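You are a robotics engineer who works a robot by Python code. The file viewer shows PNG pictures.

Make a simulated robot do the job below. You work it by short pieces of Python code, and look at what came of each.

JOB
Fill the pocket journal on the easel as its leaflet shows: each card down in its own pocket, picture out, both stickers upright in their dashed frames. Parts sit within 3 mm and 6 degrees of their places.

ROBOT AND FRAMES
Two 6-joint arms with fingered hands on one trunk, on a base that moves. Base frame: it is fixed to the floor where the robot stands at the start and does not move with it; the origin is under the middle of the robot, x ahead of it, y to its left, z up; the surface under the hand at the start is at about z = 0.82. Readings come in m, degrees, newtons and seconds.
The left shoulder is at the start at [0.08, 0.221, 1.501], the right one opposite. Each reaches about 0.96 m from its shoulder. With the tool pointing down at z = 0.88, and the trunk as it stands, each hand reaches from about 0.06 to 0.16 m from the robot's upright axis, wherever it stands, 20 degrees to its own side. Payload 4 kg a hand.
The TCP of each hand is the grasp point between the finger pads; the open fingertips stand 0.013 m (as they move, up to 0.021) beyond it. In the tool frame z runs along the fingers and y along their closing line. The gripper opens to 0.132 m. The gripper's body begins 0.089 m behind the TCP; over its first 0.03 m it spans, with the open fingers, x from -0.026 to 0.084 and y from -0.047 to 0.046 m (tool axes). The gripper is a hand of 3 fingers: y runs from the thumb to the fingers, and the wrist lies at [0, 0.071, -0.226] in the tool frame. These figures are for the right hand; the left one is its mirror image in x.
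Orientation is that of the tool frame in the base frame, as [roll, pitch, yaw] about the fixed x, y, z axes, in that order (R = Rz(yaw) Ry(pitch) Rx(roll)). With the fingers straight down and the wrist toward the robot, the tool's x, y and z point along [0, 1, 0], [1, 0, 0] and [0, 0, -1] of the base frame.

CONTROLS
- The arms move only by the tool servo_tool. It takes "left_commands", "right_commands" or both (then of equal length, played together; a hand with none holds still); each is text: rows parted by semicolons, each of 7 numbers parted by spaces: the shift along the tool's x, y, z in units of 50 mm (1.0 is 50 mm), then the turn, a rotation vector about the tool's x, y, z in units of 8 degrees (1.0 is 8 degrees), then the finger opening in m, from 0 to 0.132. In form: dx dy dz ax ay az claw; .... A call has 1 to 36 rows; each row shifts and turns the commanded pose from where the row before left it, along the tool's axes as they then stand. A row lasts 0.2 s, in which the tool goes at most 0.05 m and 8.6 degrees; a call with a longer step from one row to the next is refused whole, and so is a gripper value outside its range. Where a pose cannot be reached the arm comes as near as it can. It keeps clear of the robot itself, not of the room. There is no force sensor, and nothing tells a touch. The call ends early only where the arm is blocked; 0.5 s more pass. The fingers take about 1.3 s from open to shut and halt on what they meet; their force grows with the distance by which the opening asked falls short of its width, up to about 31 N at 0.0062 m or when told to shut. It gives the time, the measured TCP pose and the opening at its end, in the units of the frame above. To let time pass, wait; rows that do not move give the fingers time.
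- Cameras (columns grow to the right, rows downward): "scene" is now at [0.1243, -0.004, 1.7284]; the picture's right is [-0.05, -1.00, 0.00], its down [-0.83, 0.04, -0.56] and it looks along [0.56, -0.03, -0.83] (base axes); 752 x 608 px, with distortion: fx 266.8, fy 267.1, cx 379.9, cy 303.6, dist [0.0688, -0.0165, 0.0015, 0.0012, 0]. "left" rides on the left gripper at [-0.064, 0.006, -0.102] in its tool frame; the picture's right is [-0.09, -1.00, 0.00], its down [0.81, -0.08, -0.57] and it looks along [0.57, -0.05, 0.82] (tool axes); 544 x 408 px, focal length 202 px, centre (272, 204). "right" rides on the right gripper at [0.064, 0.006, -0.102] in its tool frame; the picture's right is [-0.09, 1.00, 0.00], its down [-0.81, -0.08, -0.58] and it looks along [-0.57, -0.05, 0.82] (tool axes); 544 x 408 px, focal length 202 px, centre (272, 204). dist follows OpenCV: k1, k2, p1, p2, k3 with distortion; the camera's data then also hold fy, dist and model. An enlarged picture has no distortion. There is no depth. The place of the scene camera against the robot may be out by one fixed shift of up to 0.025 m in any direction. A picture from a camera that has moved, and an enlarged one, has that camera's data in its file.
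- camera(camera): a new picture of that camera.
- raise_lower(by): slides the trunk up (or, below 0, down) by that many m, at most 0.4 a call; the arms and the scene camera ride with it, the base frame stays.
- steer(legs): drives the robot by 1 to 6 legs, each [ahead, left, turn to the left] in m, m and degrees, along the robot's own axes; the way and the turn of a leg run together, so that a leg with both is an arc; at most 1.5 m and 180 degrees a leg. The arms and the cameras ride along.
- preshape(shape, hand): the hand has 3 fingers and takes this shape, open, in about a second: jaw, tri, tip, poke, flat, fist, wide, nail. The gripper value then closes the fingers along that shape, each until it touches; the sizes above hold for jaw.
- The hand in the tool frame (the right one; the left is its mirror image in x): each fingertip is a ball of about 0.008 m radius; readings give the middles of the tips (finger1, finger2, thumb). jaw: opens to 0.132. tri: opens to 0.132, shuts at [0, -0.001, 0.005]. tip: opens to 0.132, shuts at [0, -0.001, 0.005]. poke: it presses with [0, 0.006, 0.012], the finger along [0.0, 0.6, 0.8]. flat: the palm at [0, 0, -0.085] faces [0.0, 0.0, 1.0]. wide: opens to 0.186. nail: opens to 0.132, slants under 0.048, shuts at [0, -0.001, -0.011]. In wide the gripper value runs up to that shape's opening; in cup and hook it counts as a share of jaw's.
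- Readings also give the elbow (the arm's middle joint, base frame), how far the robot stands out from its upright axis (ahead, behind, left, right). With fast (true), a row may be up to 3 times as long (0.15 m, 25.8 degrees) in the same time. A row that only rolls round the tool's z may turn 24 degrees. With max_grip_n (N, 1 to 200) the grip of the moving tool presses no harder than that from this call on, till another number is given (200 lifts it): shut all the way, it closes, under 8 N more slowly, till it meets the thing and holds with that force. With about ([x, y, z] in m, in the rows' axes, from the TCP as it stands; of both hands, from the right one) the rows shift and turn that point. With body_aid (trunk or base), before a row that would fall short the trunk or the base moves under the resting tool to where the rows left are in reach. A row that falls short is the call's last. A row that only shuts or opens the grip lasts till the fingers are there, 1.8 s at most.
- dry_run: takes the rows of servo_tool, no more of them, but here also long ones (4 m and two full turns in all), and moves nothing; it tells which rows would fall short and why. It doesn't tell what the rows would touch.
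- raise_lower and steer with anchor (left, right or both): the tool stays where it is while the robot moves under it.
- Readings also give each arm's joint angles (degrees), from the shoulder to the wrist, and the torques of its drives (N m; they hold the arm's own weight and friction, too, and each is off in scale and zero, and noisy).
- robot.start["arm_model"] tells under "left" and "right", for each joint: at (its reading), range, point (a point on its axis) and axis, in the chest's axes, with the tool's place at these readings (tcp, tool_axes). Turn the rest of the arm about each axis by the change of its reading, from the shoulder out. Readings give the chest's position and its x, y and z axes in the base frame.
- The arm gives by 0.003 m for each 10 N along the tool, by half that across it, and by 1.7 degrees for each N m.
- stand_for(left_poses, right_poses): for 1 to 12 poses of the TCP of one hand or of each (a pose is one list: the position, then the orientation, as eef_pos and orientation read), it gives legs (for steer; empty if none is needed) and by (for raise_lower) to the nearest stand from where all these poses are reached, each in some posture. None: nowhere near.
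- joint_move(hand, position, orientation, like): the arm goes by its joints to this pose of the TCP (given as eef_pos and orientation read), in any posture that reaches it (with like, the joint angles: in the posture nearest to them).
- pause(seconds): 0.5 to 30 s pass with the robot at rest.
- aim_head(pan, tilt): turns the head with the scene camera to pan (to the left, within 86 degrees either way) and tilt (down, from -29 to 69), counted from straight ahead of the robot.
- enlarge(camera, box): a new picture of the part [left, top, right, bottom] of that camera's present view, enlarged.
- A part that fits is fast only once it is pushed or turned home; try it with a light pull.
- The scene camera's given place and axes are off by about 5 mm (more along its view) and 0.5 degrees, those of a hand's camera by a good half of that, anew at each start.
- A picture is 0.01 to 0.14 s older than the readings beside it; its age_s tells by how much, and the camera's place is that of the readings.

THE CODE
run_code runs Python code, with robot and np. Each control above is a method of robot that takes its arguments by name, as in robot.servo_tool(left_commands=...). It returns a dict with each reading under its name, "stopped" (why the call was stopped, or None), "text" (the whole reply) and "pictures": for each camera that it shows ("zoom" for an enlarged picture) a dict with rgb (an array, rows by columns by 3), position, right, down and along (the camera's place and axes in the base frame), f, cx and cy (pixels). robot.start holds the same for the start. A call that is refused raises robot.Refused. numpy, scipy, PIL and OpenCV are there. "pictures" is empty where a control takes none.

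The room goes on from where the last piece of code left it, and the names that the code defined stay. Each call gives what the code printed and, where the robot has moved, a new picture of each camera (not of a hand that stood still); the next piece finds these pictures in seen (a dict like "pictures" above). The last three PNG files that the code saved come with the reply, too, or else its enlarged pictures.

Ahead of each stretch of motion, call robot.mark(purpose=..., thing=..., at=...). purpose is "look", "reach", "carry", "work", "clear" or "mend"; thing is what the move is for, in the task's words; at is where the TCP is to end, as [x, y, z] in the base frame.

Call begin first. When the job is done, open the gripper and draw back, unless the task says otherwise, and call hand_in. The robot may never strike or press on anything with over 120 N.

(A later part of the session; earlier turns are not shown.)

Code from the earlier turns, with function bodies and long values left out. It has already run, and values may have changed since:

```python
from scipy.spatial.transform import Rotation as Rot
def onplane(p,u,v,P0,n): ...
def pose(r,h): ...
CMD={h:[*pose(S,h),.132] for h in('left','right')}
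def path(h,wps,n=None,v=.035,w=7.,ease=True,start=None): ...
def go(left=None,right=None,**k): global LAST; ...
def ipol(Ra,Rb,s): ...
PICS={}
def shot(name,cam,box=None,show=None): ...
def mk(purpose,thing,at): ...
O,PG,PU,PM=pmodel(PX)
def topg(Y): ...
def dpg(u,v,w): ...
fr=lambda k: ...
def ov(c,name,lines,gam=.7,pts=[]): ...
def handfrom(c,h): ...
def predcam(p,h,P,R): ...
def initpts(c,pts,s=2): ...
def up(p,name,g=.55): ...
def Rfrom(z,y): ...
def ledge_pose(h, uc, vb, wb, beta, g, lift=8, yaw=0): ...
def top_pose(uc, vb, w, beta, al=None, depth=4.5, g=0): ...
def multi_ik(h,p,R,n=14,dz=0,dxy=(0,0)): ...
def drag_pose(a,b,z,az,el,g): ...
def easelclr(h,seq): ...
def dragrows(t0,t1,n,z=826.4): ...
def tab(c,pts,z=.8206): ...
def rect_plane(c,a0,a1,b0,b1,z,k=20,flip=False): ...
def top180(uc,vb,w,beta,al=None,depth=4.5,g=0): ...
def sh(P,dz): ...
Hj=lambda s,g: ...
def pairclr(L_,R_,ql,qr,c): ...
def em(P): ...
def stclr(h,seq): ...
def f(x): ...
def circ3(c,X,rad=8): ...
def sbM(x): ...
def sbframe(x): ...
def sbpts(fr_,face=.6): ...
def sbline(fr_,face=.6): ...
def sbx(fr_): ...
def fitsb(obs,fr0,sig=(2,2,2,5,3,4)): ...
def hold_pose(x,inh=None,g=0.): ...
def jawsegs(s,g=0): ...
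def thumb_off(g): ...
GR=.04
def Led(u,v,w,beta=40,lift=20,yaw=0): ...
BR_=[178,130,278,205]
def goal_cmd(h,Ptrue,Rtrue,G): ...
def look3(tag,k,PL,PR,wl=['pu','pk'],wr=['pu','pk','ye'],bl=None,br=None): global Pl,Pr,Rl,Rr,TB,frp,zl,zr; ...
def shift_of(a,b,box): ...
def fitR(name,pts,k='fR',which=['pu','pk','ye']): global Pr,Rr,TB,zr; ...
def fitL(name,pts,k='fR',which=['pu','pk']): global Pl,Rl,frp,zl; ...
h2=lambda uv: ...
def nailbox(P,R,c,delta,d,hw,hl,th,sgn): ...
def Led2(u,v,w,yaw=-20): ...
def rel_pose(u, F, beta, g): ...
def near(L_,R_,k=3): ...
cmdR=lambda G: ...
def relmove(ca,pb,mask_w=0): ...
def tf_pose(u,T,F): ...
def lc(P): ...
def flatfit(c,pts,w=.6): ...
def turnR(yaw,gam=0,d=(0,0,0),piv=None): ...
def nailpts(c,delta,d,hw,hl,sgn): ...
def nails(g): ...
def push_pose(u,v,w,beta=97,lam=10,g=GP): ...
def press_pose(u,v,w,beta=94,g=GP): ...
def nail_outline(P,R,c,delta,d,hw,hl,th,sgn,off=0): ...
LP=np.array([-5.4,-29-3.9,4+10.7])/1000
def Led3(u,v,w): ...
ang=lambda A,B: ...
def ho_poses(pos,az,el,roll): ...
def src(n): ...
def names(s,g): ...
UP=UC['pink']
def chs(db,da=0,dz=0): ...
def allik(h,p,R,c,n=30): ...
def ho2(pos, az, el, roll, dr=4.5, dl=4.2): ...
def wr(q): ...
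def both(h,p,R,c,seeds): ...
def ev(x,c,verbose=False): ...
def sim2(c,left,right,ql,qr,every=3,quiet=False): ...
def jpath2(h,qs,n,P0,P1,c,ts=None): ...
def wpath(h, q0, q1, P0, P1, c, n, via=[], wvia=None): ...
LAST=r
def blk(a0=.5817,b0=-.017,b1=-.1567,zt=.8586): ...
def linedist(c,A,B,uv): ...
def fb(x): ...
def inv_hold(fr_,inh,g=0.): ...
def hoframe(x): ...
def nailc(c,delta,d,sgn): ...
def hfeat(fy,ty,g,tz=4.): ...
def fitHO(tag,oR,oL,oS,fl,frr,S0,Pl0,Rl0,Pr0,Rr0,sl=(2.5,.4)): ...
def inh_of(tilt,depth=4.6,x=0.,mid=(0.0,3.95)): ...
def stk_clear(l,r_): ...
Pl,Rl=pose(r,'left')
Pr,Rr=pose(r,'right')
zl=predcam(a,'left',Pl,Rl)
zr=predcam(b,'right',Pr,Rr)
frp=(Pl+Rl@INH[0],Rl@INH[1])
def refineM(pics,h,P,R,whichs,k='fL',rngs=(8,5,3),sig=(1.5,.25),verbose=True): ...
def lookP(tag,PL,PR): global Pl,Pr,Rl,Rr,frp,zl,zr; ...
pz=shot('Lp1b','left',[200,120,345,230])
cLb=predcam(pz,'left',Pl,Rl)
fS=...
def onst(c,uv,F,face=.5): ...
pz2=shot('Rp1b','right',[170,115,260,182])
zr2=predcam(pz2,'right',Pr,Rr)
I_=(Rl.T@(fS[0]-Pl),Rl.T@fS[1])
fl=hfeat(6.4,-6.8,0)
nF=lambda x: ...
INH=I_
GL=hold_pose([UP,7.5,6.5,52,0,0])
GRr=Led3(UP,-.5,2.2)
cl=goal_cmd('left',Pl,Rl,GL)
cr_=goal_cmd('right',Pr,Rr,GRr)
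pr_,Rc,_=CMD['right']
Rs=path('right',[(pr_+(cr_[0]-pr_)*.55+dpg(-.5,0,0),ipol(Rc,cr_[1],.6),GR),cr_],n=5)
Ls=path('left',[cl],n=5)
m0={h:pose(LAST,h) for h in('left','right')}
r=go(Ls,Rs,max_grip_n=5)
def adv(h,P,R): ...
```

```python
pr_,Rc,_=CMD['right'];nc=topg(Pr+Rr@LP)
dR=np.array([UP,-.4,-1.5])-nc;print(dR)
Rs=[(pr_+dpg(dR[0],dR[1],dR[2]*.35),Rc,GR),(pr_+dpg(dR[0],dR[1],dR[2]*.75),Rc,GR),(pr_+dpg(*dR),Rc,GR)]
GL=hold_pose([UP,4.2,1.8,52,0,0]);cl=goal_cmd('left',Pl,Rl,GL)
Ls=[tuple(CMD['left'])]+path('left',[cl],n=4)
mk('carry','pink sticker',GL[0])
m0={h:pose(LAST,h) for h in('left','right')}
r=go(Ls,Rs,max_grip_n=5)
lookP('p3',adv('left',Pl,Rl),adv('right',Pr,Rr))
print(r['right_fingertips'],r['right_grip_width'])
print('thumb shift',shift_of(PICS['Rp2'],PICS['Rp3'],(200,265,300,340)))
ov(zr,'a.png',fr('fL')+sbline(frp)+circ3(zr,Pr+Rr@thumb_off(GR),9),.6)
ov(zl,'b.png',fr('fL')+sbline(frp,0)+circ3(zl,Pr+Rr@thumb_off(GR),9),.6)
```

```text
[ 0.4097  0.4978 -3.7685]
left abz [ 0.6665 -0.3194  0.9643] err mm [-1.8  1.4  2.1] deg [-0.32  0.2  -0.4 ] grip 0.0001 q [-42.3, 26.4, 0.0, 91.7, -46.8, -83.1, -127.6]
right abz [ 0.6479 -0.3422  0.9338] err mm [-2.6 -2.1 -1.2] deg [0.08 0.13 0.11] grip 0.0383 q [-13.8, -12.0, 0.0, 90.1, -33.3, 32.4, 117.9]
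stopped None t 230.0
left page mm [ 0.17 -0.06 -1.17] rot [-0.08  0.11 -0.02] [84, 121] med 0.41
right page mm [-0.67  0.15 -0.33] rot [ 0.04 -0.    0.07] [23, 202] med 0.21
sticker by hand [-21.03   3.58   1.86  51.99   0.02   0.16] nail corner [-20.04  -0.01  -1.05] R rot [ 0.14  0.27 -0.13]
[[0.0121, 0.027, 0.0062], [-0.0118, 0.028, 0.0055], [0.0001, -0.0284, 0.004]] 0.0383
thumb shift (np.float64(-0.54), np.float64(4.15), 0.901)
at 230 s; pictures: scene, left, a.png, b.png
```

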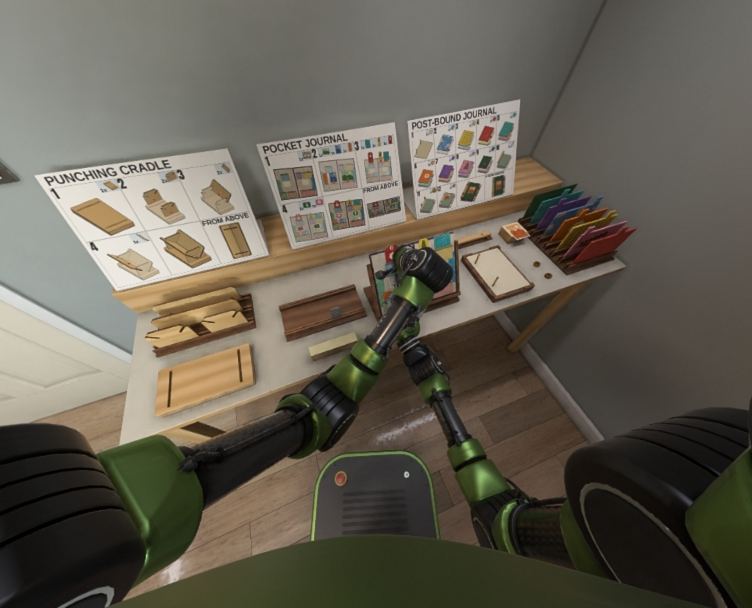

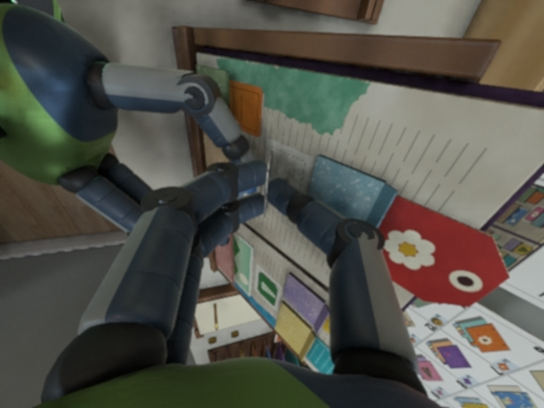

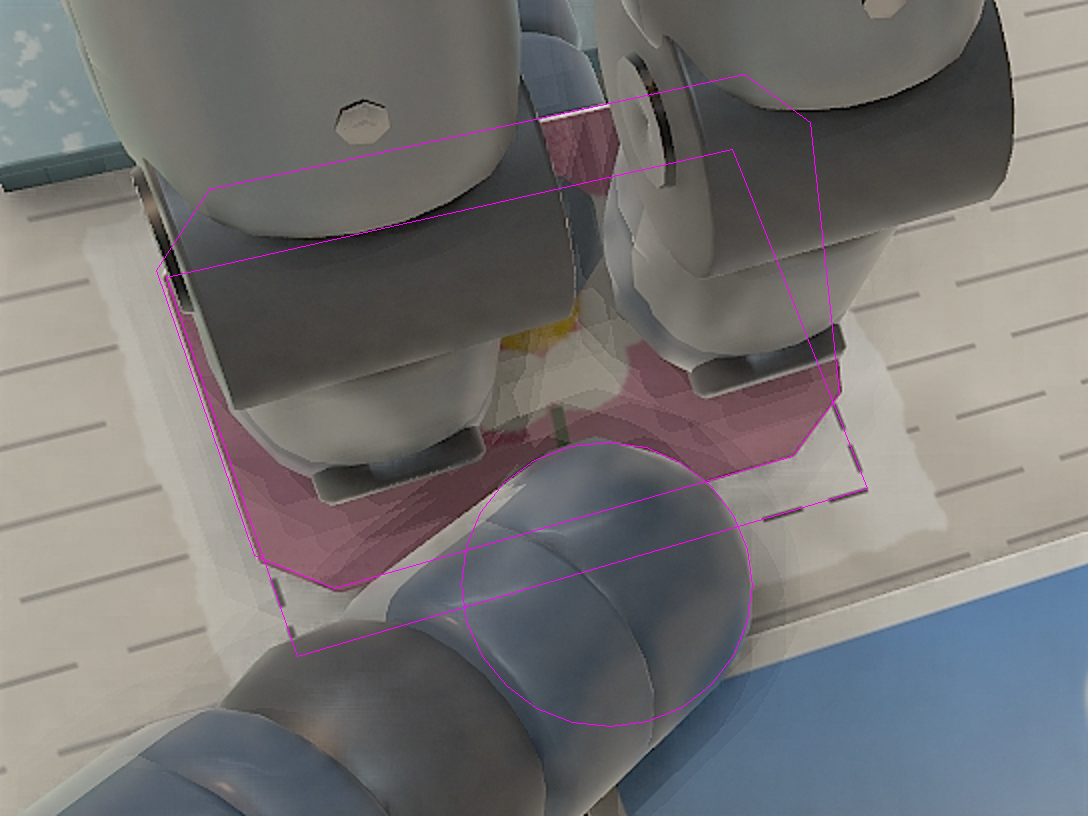

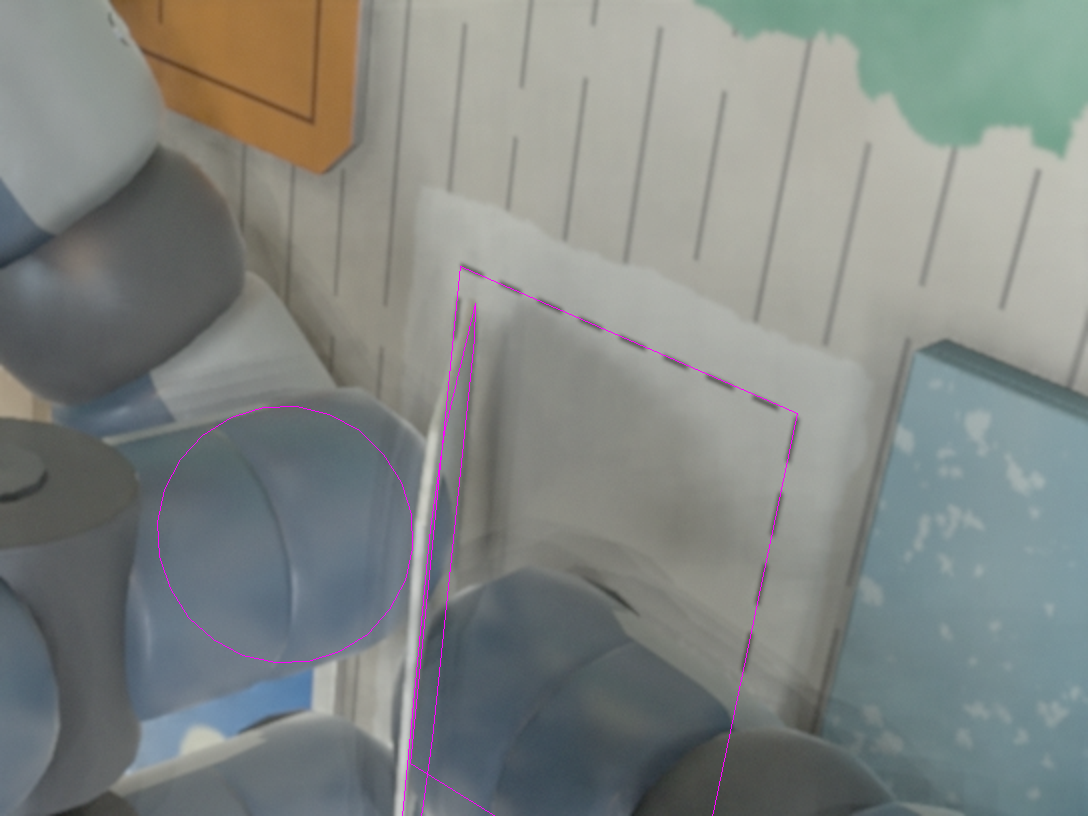

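```python
pr_,Rc,_=CMD['right'];pl_,Rlc,_=CMD['left']
Rs=[(pr_+dpg(0,0,-.6),Rc,GR)]
Ls=[(pl_+dpg(.6,-.05,-.2),Rlc,0.),(pl_+dpg(1.1,-.1,-.4),Rlc,0.),(pl_+dpg(1.1,-.1,-.4),Rlc,0.)]
mk('carry','pink sticker',Pl+dpg(1,0,-.4))
m0={h:pose(LAST,h) for h in('left','right')}
r=go(Ls,Rs,max_grip_n=1)
lookP('p4',adv('left',Pl,Rl),adv('right',Pr,Rr))
print(r['right_fingertips'],r['right_grip_width'],r['left_fingertips'])
print('thumb shift',shift_of(PICS['Rp2'],PICS['Rp4'],(200,265,300,340)))
ov(zr,'a.png',fr('fL')+sbline(frp)+circ3(zr,Pr+Rr@thumb_off(GR),9),.6)
up(PICS['Lp4'],'b.png',.6)
```

```text
left abz [ 0.668  -0.3215  0.9621] err mm [-0.4  0.8  0.2] deg [-0.32  0.2  -0.4 ] grip 0.0001 q [-42.5, 26.5, 0.0, 91.3, -46.9, -83.0, -127.3]
right abz [ 0.648  -0.3417  0.9338] err mm [-3.  -1.8 -0.9] deg [ 0.21  0.05 -0.08] grip 0.038 q [-14.0, -11.9, 0.0, 90.0, -32.9, 32.3, 117.6]
stopped None t 231.0
left page mm [-0.12 -0.62  0.06] rot [-0.54  0.31  0.09] [46, 100] med 0.42
right page mm [-0.02  0.05 -0.09] rot [-0.13  0.08  0.23] [46, 212] med 0.21
sticker by hand [-19.17   1.59  -0.26  51.45   0.29  -0.03] nail corner [-20.53   0.09  -1.29] R rot [ 0.12  0.24 -0.08]
[[0.0121, 0.027, 0.0062], [-0.0118, 0.028, 0.0055], [0.0001, -0.0284, 0.004]] 0.038 [[-0.0122, 0.008, 0.0058], [0.0124, 0.0068, 0.0066], [-0.0002, -0.0083, 0.0043]]
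thumb shift (np.float64(-2.71), np.float64(7.95), 0.772)
at 231 s; pictures: scene, a.png, b.png
```

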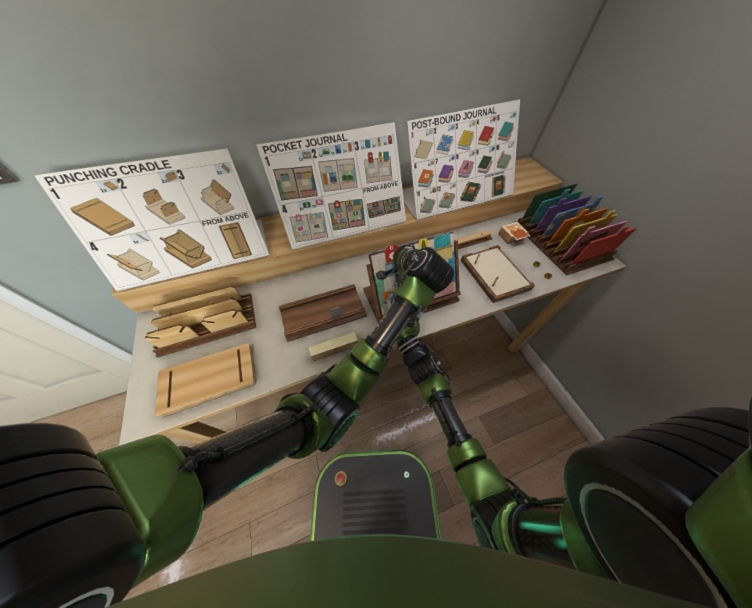

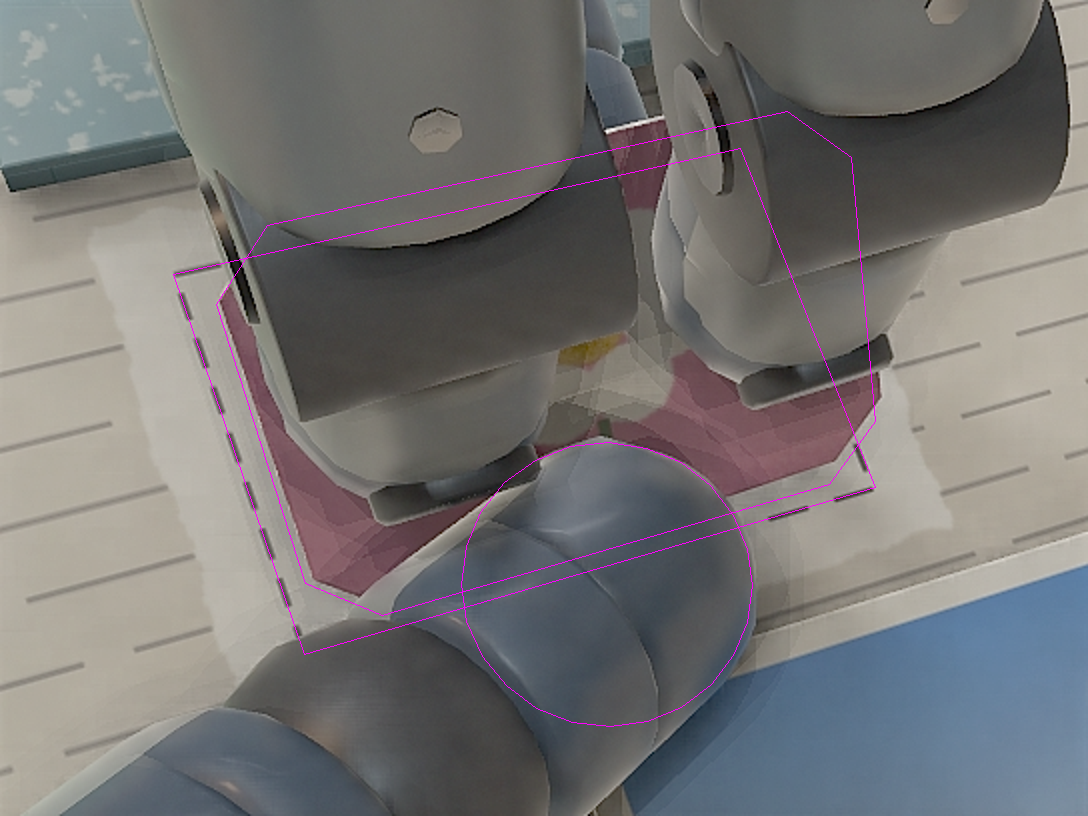

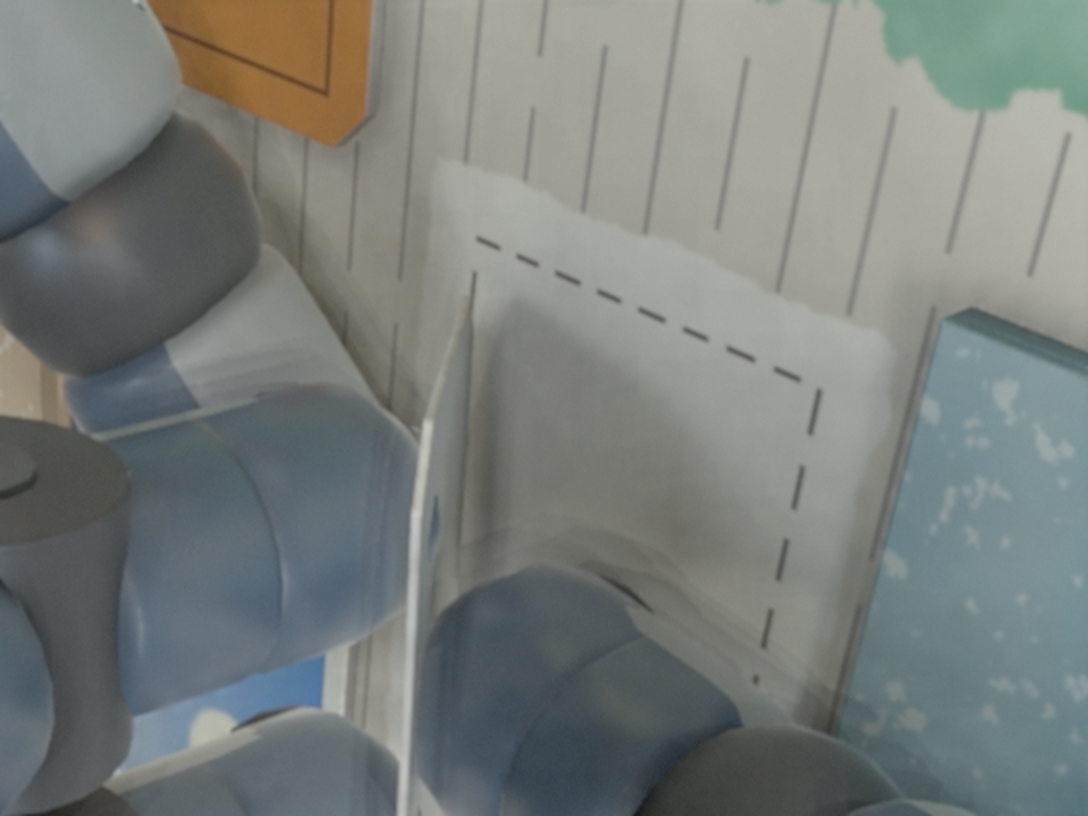

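```python
zl0=initpts(predcam(PICS['Lp4'],'left',Pl,Rl),{'fLBL':(476,238),'fLTL':(820,385)})
Pl,Rl=handfrom(zl0,'left');Pl,Rl=refineM([PICS['Lp4'],PICS['Lwp4']],'left',Pl,Rl,[['bl'],['bl','gr','pu','ye']],rngs=(6,4,3))
zl=predcam(PICS['Lp4'],'left',Pl,Rl);frp=(Pl+Rl@INH[0],Rl@INH[1]);print(sbx(frp).round(2))
fS=fitsb([(zr,.5,dict(LL=(314,579),UL=(218,302),BR=(838,461),LR=(881,396)),2),(zl,0.,dict(LL=(469,298),UL=(427,420)),2)],frp,(1.5,1.5,1.5,3,2,2))
print(sbx(fS).round(2))
ov(zr,'a.png',fr('fL')+sbline(fS),.6);ov(zl,'b.png',fr('fL')+sbline(fS,0),.6)
```

```text
left page mm [-0.22  0.26  0.35] rot [-0.35  0.09 -0.17] [90, 118] med 0.3
[-18.66   2.14   1.55  51.1    0.19  -0.2 ]
d [ 0.19 -0.34 -0.12  1.6   1.63  1.48] res [ 0.5 -0.6  0.6 -0.7 -0.9  0.   0.4  0.6 -0.4  0.7  0.1 -1.7]
[-18.47   2.02   1.21  52.69   1.84   1.25]
at 231 s; pictures: a.png, b.png
```

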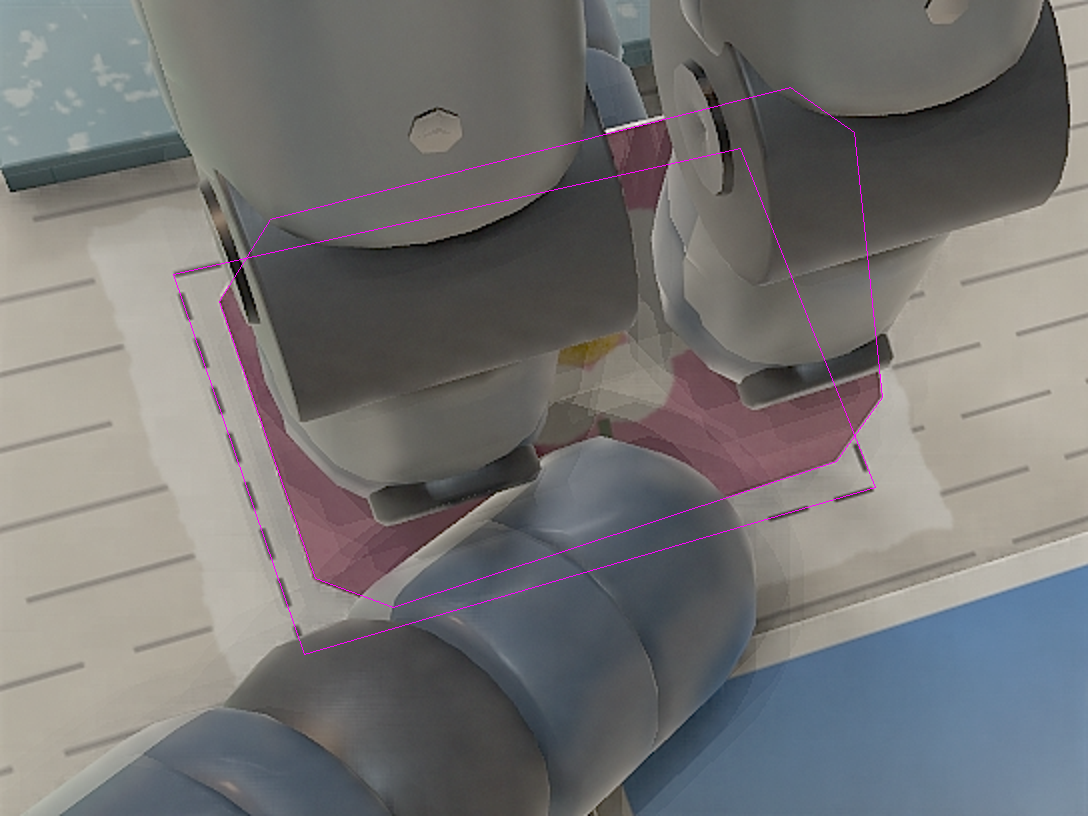

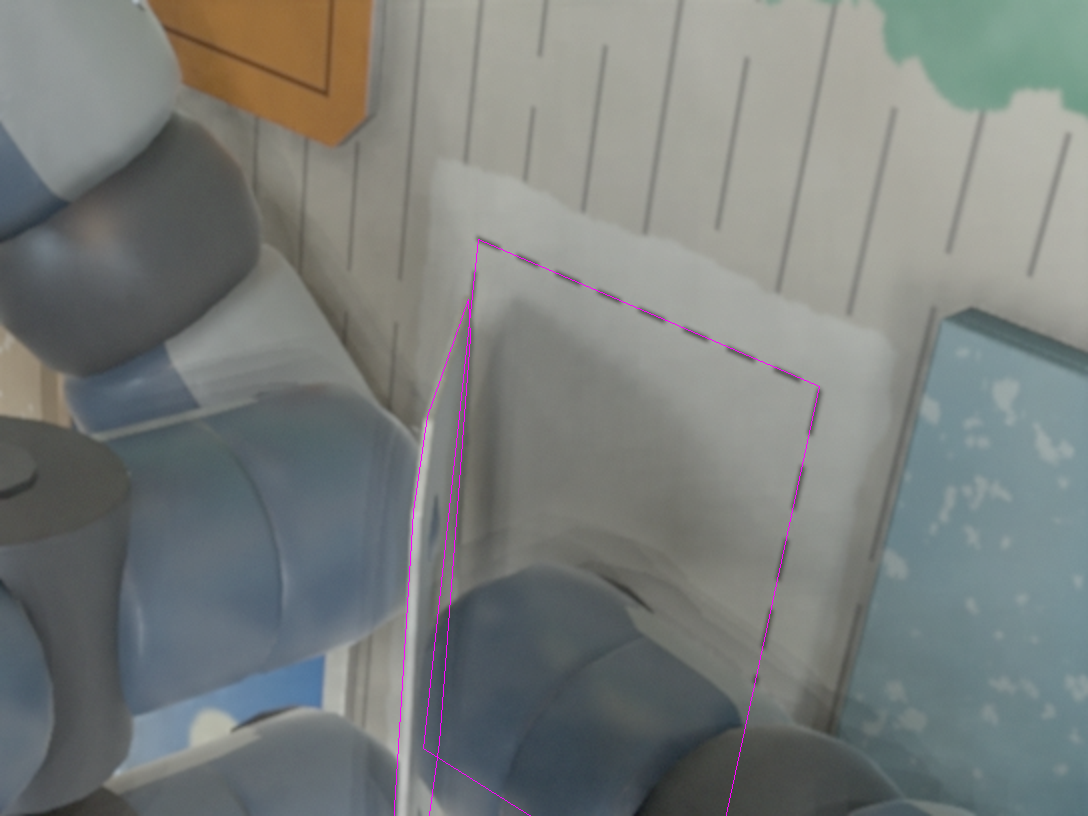

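```python
pl_,Rlc,_=CMD['left']
Ls=[(pl_+dpg(-.7,.9,.2),Rlc,0.),(pl_+dpg(-1.9,1.2,.3),Rlc,0.),(pl_+dpg(-1.9,1.2,.3),Rlc,0.)]
mk('carry','pink sticker',Pl+dpg(-1.9,1.2,.3))
m0={h:pose(LAST,h) for h in('left','right')}
r=go(Ls,None,max_grip_n=1)
lookP('p5',(Pl+dpg(-1.7,1.,.3),Rl),(Pr,Rr))
print(r['right_fingertips'],r['right_grip_width'],r['left_fingertips'])
print('thumb shift',shift_of(PICS['Rp2'],PICS['Rp5'],(200,265,300,340)),shift_of(PICS['Rp2'],PICS['Rp5'],(270,250,370,330)))
ov(zr,'a.png',fr('fL')+sbline(frp),.6)
ov(zl,'b.png',fr('fL'),.6)
```

```text
left abz [ 0.6667 -0.3194  0.9644] err mm [-2.   0.5  1.3] deg [-0.32  0.2  -0.4 ] grip 0.0001 q [-42.4, 26.4, 0.0, 91.8, -46.8, -83.2, -127.7]
stopped None t 231.9
left page mm [ 0.93 -0.04 -0.6 ] rot [ 0.05  0.66 -0.03] [90, 109] med 0.32
right page mm [ 0.19 -0.17  0.37] rot [-0.08  0.04 -0.04] [33, 216] med 0.22
sticker by hand [-19.66   3.12   1.25  51.15   0.59  -0.73] nail corner [-20.35  -0.1   -0.92] R rot [ 0.04  0.28 -0.12]
[[0.0121, 0.027, 0.0062], [-0.0118, 0.028, 0.0055], [0.0001, -0.0284, 0.004]] 0.038 [[-0.0122, 0.008, 0.0058], [0.0124, 0.0068, 0.0066], [-0.0002, -0.0083, 0.0043]]
thumb shift (np.float64(0.37), np.float64(3.27), 0.875) (np.float64(1.87), np.float64(1.73), 0.957)
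at 232 s; pictures: scene, a.png, b.png
```

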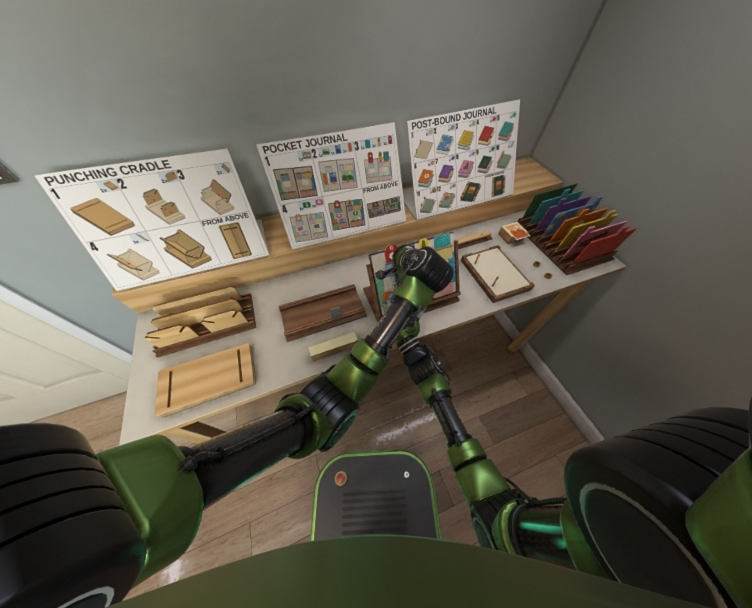

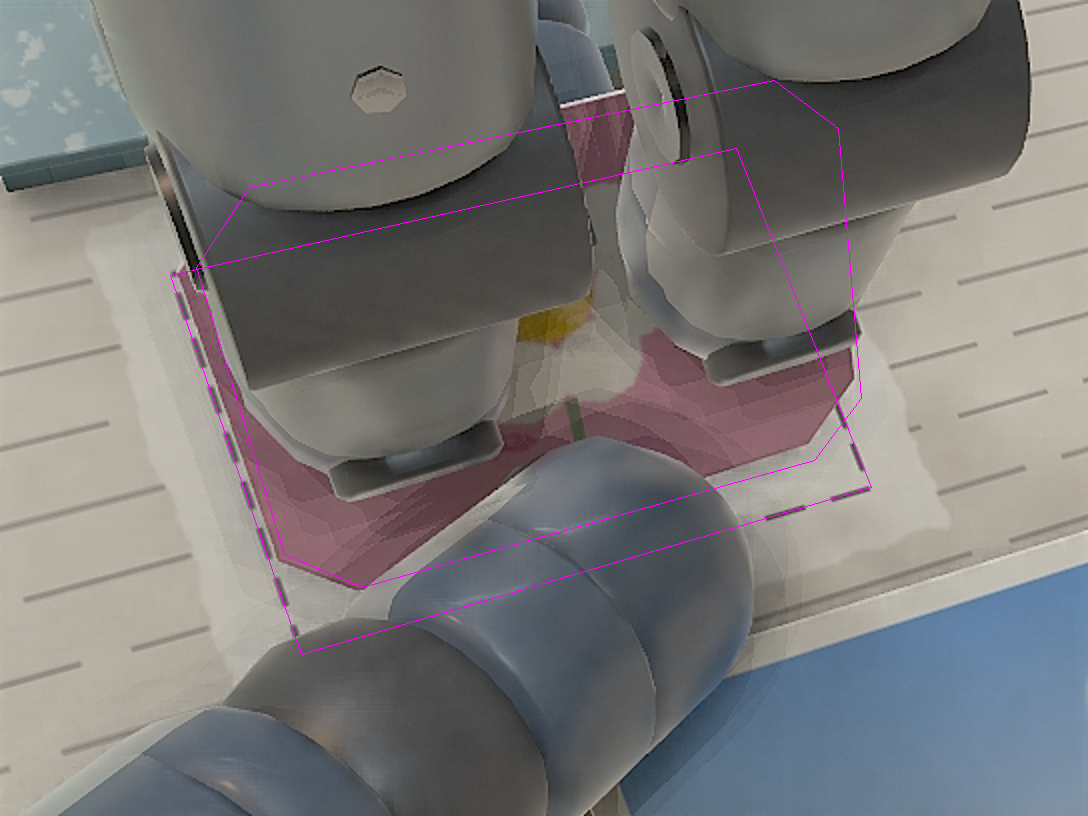

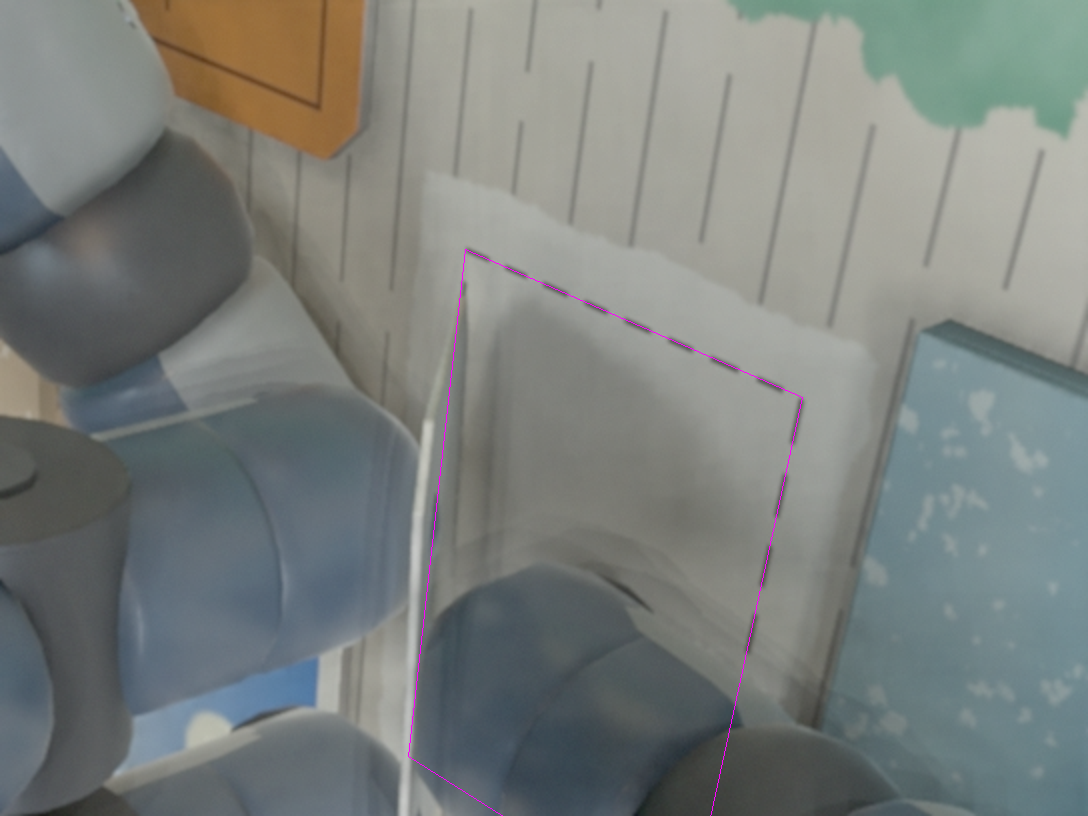

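```python
fS=fitsb([(zr,.5,dict(LL=(279,560),BL=(361,590),UL=(177,276),BR=(808,444),LR=(853,379)),2),(zl,0.,dict(LL=(461,298),UL=(428,421)),2)],frp,(1.5,1.5,1.5,3,2,2))
print(sbx(fS).round(2))
tp=np.array(LAST['left_fingertips']);print('L balls page',[topg(Pl+Rl@t).round(1).tolist() for t in tp])
print('L rot',np.degrees(PG.T@Rot.from_matrix(Rl@rel_pose(0,(0,0),45,0)[1].T).as_rotvec()).round(2))
# compare the right thumb with the green sticker's run
print([k for k in PICS if k[0]=='R'])
```

```text
d [-0.27  0.88  0.37  0.02  1.74  1.69] res [ 0.8 -0.5 -0.5 -0.2  1.6 -1.4 -0.   0.2  0.   0.2 -0.1 -0.1  0.  -2.4]
[-19.91   3.37   2.17  51.17   2.33   0.96]
L balls page [[-31.0, 8.9, 21.7], [-6.4, 9.7, 19.9], [-19.4, 21.9, 11.3]]
L rot [1.24 0.84 1.08]
['R1', 'R1j', 'R1r', 'R2', 'R2a', 'R2b', 'R2r', 'R3', 'R4', 'R5', 'R6', 'R7', 'R7z', 'R8', 'R9', 'R10', 'R11', 'R12', 'R13', 'R14', 'R15', 'R17', 'R18', 'R19', 'R21', 'R22', 'R23', 'R25', 'R26', 'R27', 'R30', 'R30b', 'R31', 'R31b', 'R32', 'R32b', 'R33', 'R34', 'R35', 'R35b', 'R36', 'R36b', 'R37', 'R37b', 'R38', 'R39', 'R39b', 'R40', 'R40b', 'R41', 'R42', 'R43', 'R44', 'R44z', 'R46', 'R47', 'Rg5', 'Rg6', 'Rn', 'Rn2', 'Rd1', 'Rd2', 'R_', 'Rd3', 'Rd3b', 'Re5', 'Rf11', 'Rh1', 'Rh2', 'Rh2b', 'Rh3', 'Rh4', 'Rh4w', 'Rh5', 'Rf5', 'Rh6', 'Rf6', 'Rh7', 'Rh8', 'Rh9', 'Rh10', 'Rh11', 'Rh12', 'Rh13', 'Rh14', 'Rh17', 'Rp1', 'Rwp1', 'Rp1b', 'Rp2', 'Rwp2', 'Rp3', 'Rwp3', 'Rp4', 'Rwp4', 'Rp5', 'Rwp5']
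at 232 s; pictures: none, as the robot has not moved
```

```python
cur=shot('Rp5c','right',BR_)
for k in ['Rh1','Rh2','Rh3','Rh4','Rh5','Rh6','Rh7','Rh9','Rh12','Rp1','Rp5c']:
    p=PICS[k]
    if abs(p['f']-cur['f'])>1 or abs(p['cx']-cur['cx'])>1: print(k,'other box',round(p['f']));continue
    print(k,shift_of(PICS['Rp1'],p,(150,315,260,390)),shift_of(PICS['Rp1'],p,(250,290,345,380)),p['st']['right_grip_width'])
up(PICS['Rh6'],'a.png',.6);up(cur,'b.png',.6)
```

```text
Rh1 (np.float64(-11.58), np.float64(-11.55), 0.444) (np.int64(12), np.int64(12)) 0.0396
Rh2 (np.int64(12), np.int64(2)) (np.int64(12), np.int64(0)) 0.0398
Rh3 (np.int64(12), np.int64(-1)) (np.int64(12), np.int64(8)) 0.0396
Rh4 (np.int64(12), np.int64(3)) (np.float64(5.27), np.float64(1.53), 0.613) 0.0411
Rh5 (np.int64(12), np.int64(3)) (np.float64(9.96), np.float64(-11.52), 0.489) 0.0396
Rh6 (np.int64(12), np.int64(3)) (np.int64(-8), np.int64(12)) 0.0397
Rh7 (np.int64(12), np.int64(8)) (np.int64(-12), np.int64(12)) 0.0411
Rh9 (np.int64(12), np.int64(4)) (np.int64(12), np.int64(-12)) 0.0398
Rh12 (np.int64(12), np.int64(-1)) (np.int64(12), np.int64(-12)) 0.0402
Rp1 other box 998
Rp5c (np.int64(12), np.int64(3)) (np.int64(-12), np.int64(12)) 0.038
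at 232 s; pictures: a.png, b.png
```

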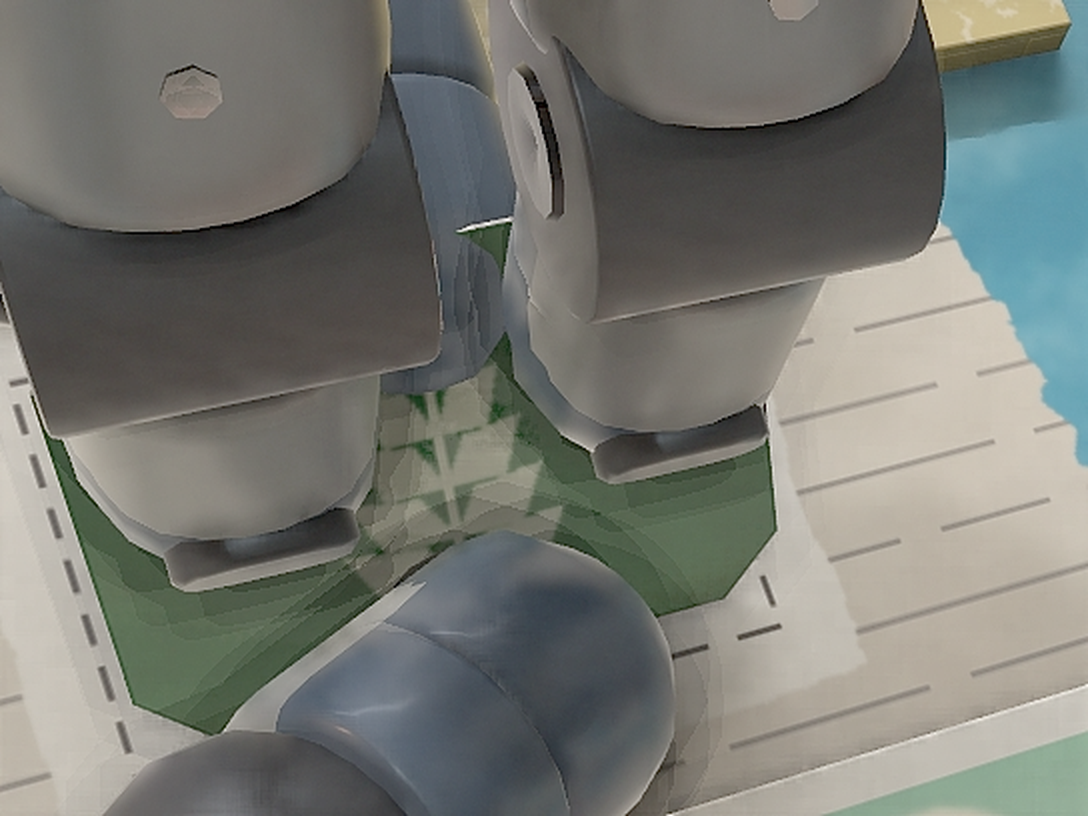

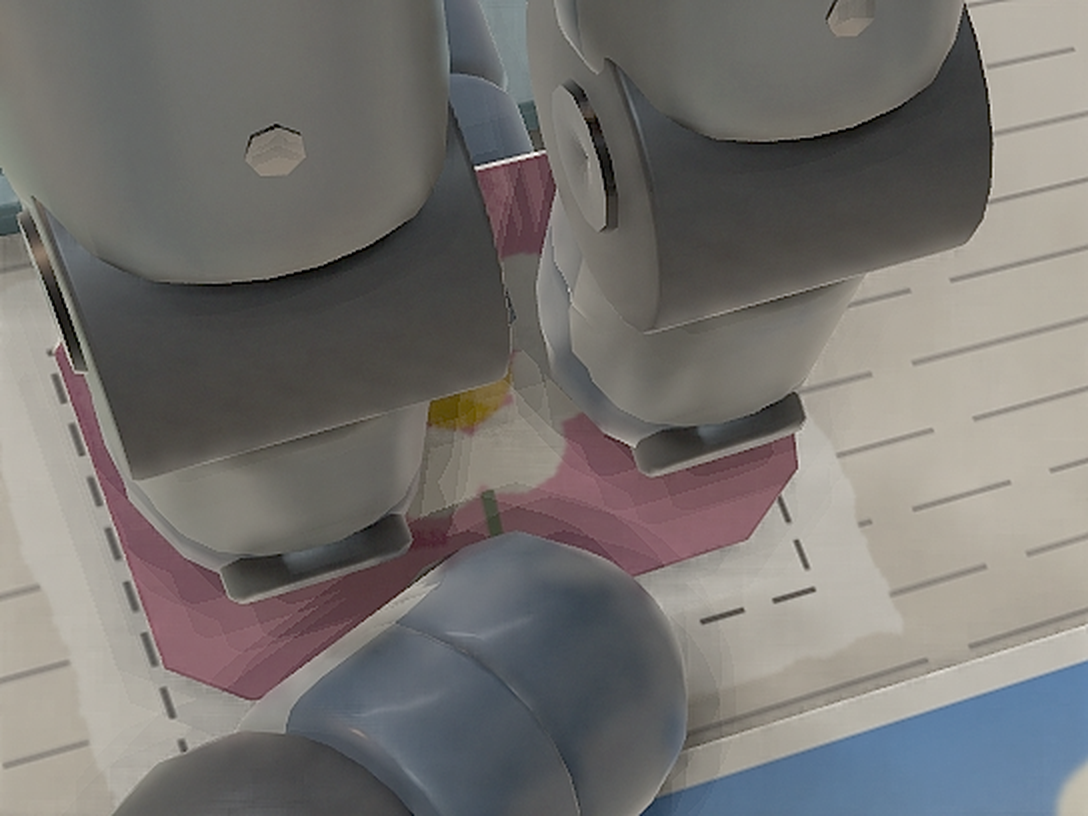

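```python
for k,f_ in(('Rh12','a.png'),('Rh14','b.png'),('Rh17','c.png')):
    print(k,round(PICS[k]['f']),PICS[k]['cx'],PICS[k]['cy'],PICS[k]['st']['clock']);up(PICS[k],f_,.6)
```

```text
Rh12 1098 511.4 402.6 184.3
Rh14 1098 511.4 402.6 187.1
Rh17 1098 511.4 402.6 194.0
at 232 s; pictures: a.png, b.png, c.png
```

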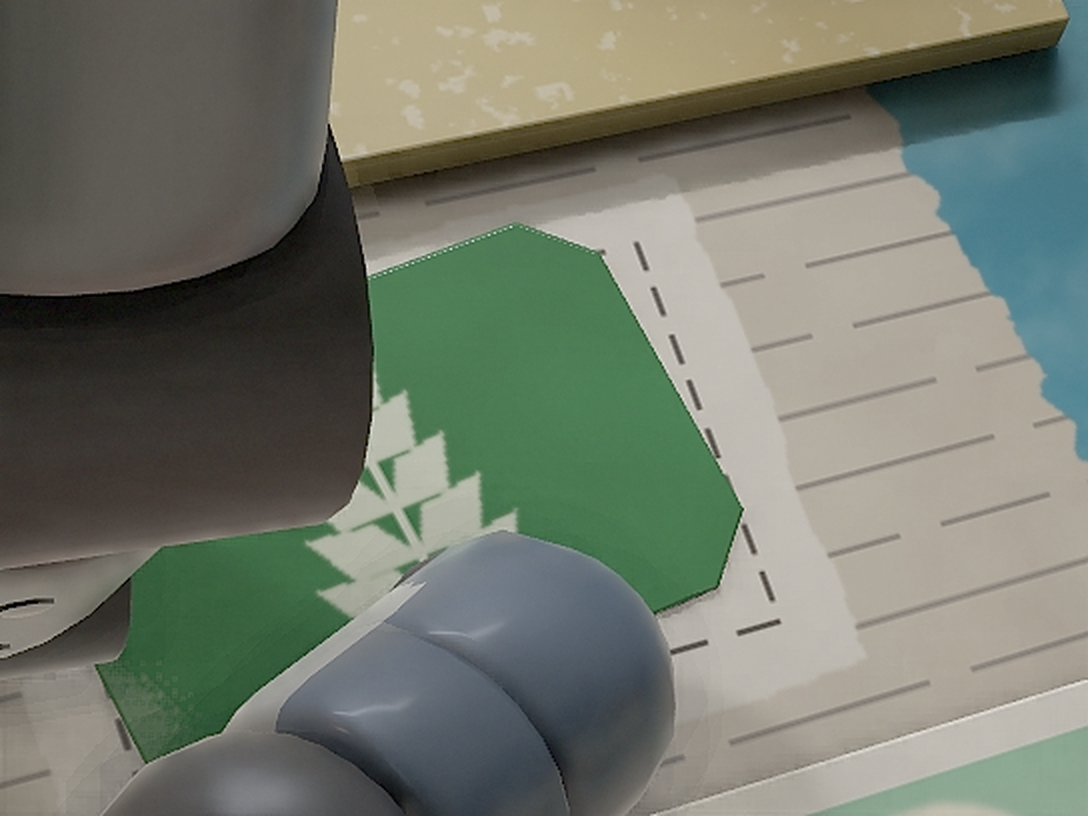

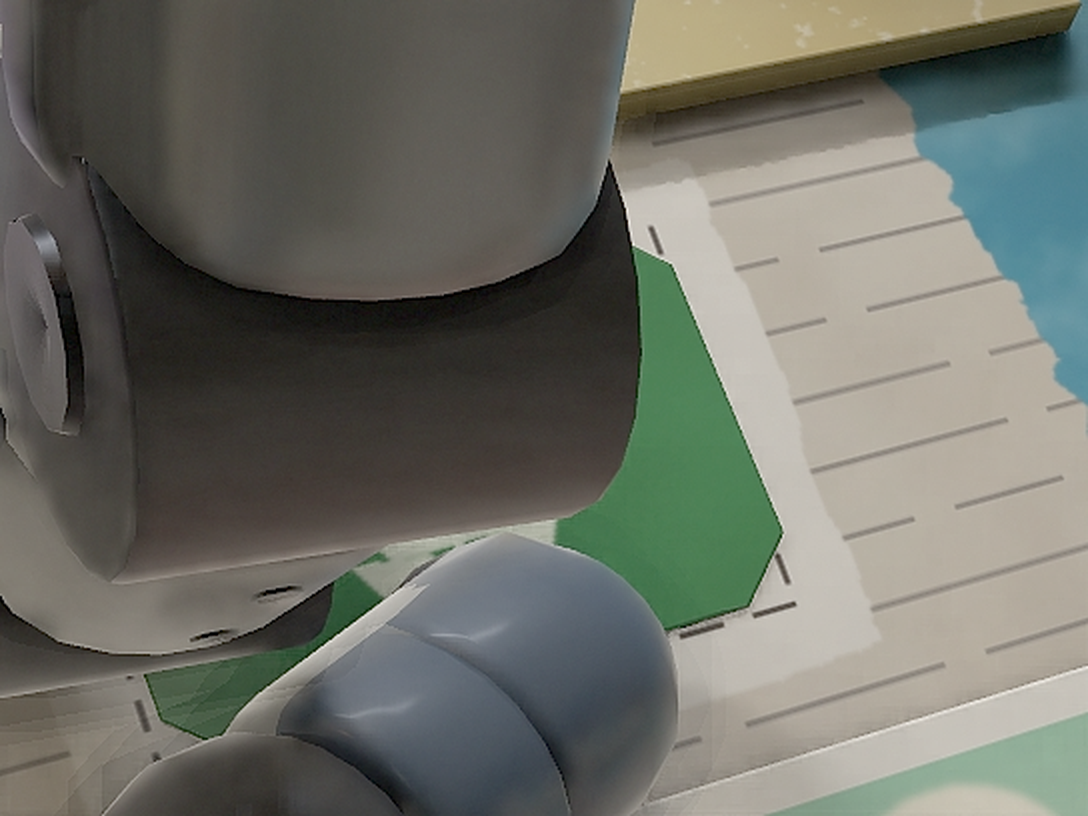

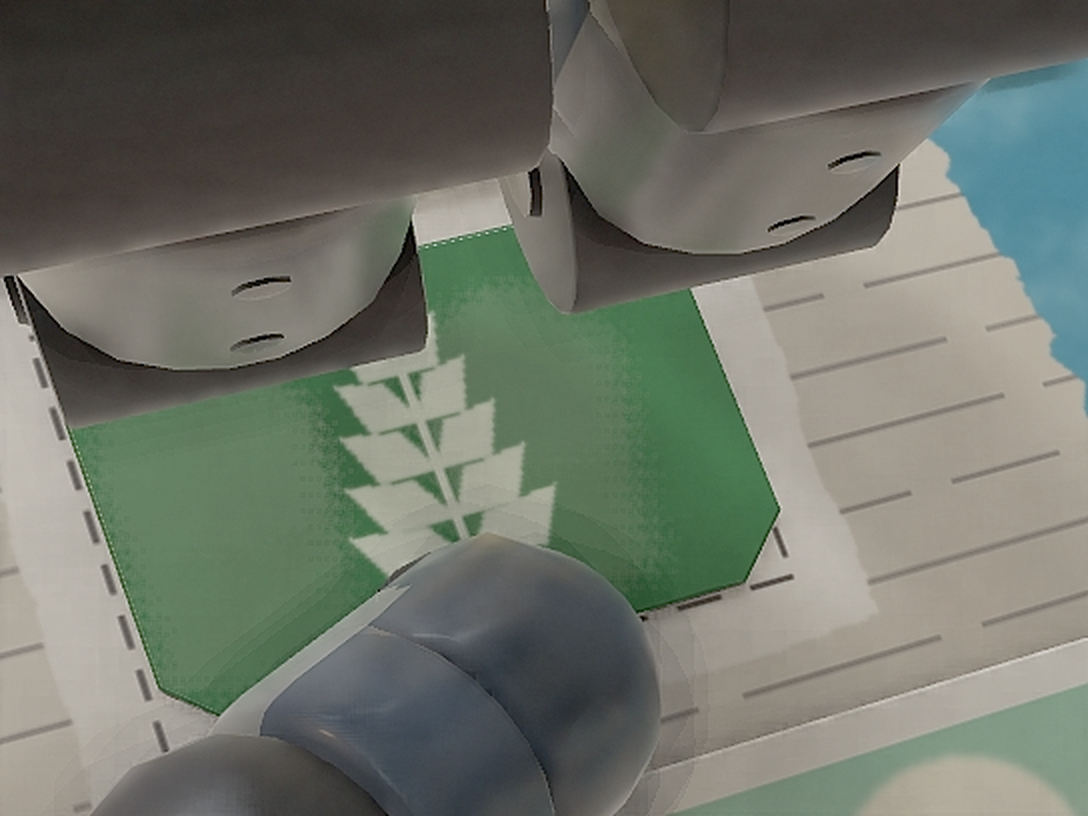

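```python
LB2=(CMD['left'][0]-Pl,Rl.T@CMD['left'][1]);print('offset',dpg(0,0,0),(PG.T@LB2[0]*1000).round(1))
G=lc(rel_pose(-19.7,(9.4,25.8),46,.005));pl_,Rlc,_=CMD['left']
print('shift page',(PG.T@(G[0]-pl_)*1000).round(1),'rot',np.degrees(PG.T@Rot.from_matrix(G[1]@Rlc.T).as_rotvec()).round(1))
Ls=[(pl_+(G[0]-pl_)*.3,ipol(Rlc,G[1],.3),.005),(pl_+(G[0]-pl_)*.7,ipol(Rlc,G[1],.7),.005),G,G]
mk('carry','pink sticker',G[0]-LB2[0])
r=go(Ls,None,max_grip_n=1)
lookP('p6',rel_pose(-19.7,(9.4,25.8),46,.005),(Pr,Rr))
print(r['left_fingertips'])
ov(zr,'a.png',fr('fL'),.6)
ov(zl,'b.png',fr('fL'),.6)
```

```text
offset [0. 0. 0.] [-1.   0.7 -0.3]
shift page [-0.7  1.4  2.1] rot [-0.2 -0.8 -1.1]
left abz [ 0.6648 -0.3186  0.965 ] err mm [-2.8  0.4 -0.3] deg [-0.49 -0.    0.16] grip 0.0037 q [-42.3, 26.1, 0.0, 92.5, -46.3, -83.1, -128.6]
stopped None t 232.9
left page mm [-0.56 -0.12  0.4 ] rot [-0.45  0.19  0.01] [83, 106] med 0.4
right page mm [ 0.66 -0.09 -0.47] rot [ 0.1  -0.18 -0.09] [9, 209] med 0.12
sticker by hand [-20.99   4.15   3.9   50.46  -0.66  -0.91] nail corner [-19.58  -0.11  -1.43] R rot [ 0.14  0.1  -0.21]
[[-0.012, 0.0111, 0.0064], [0.0121, 0.0102, 0.0063], [-0.0001, -0.0117, 0.005]]
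at 233 s; pictures: scene, left, a.png, b.png
```

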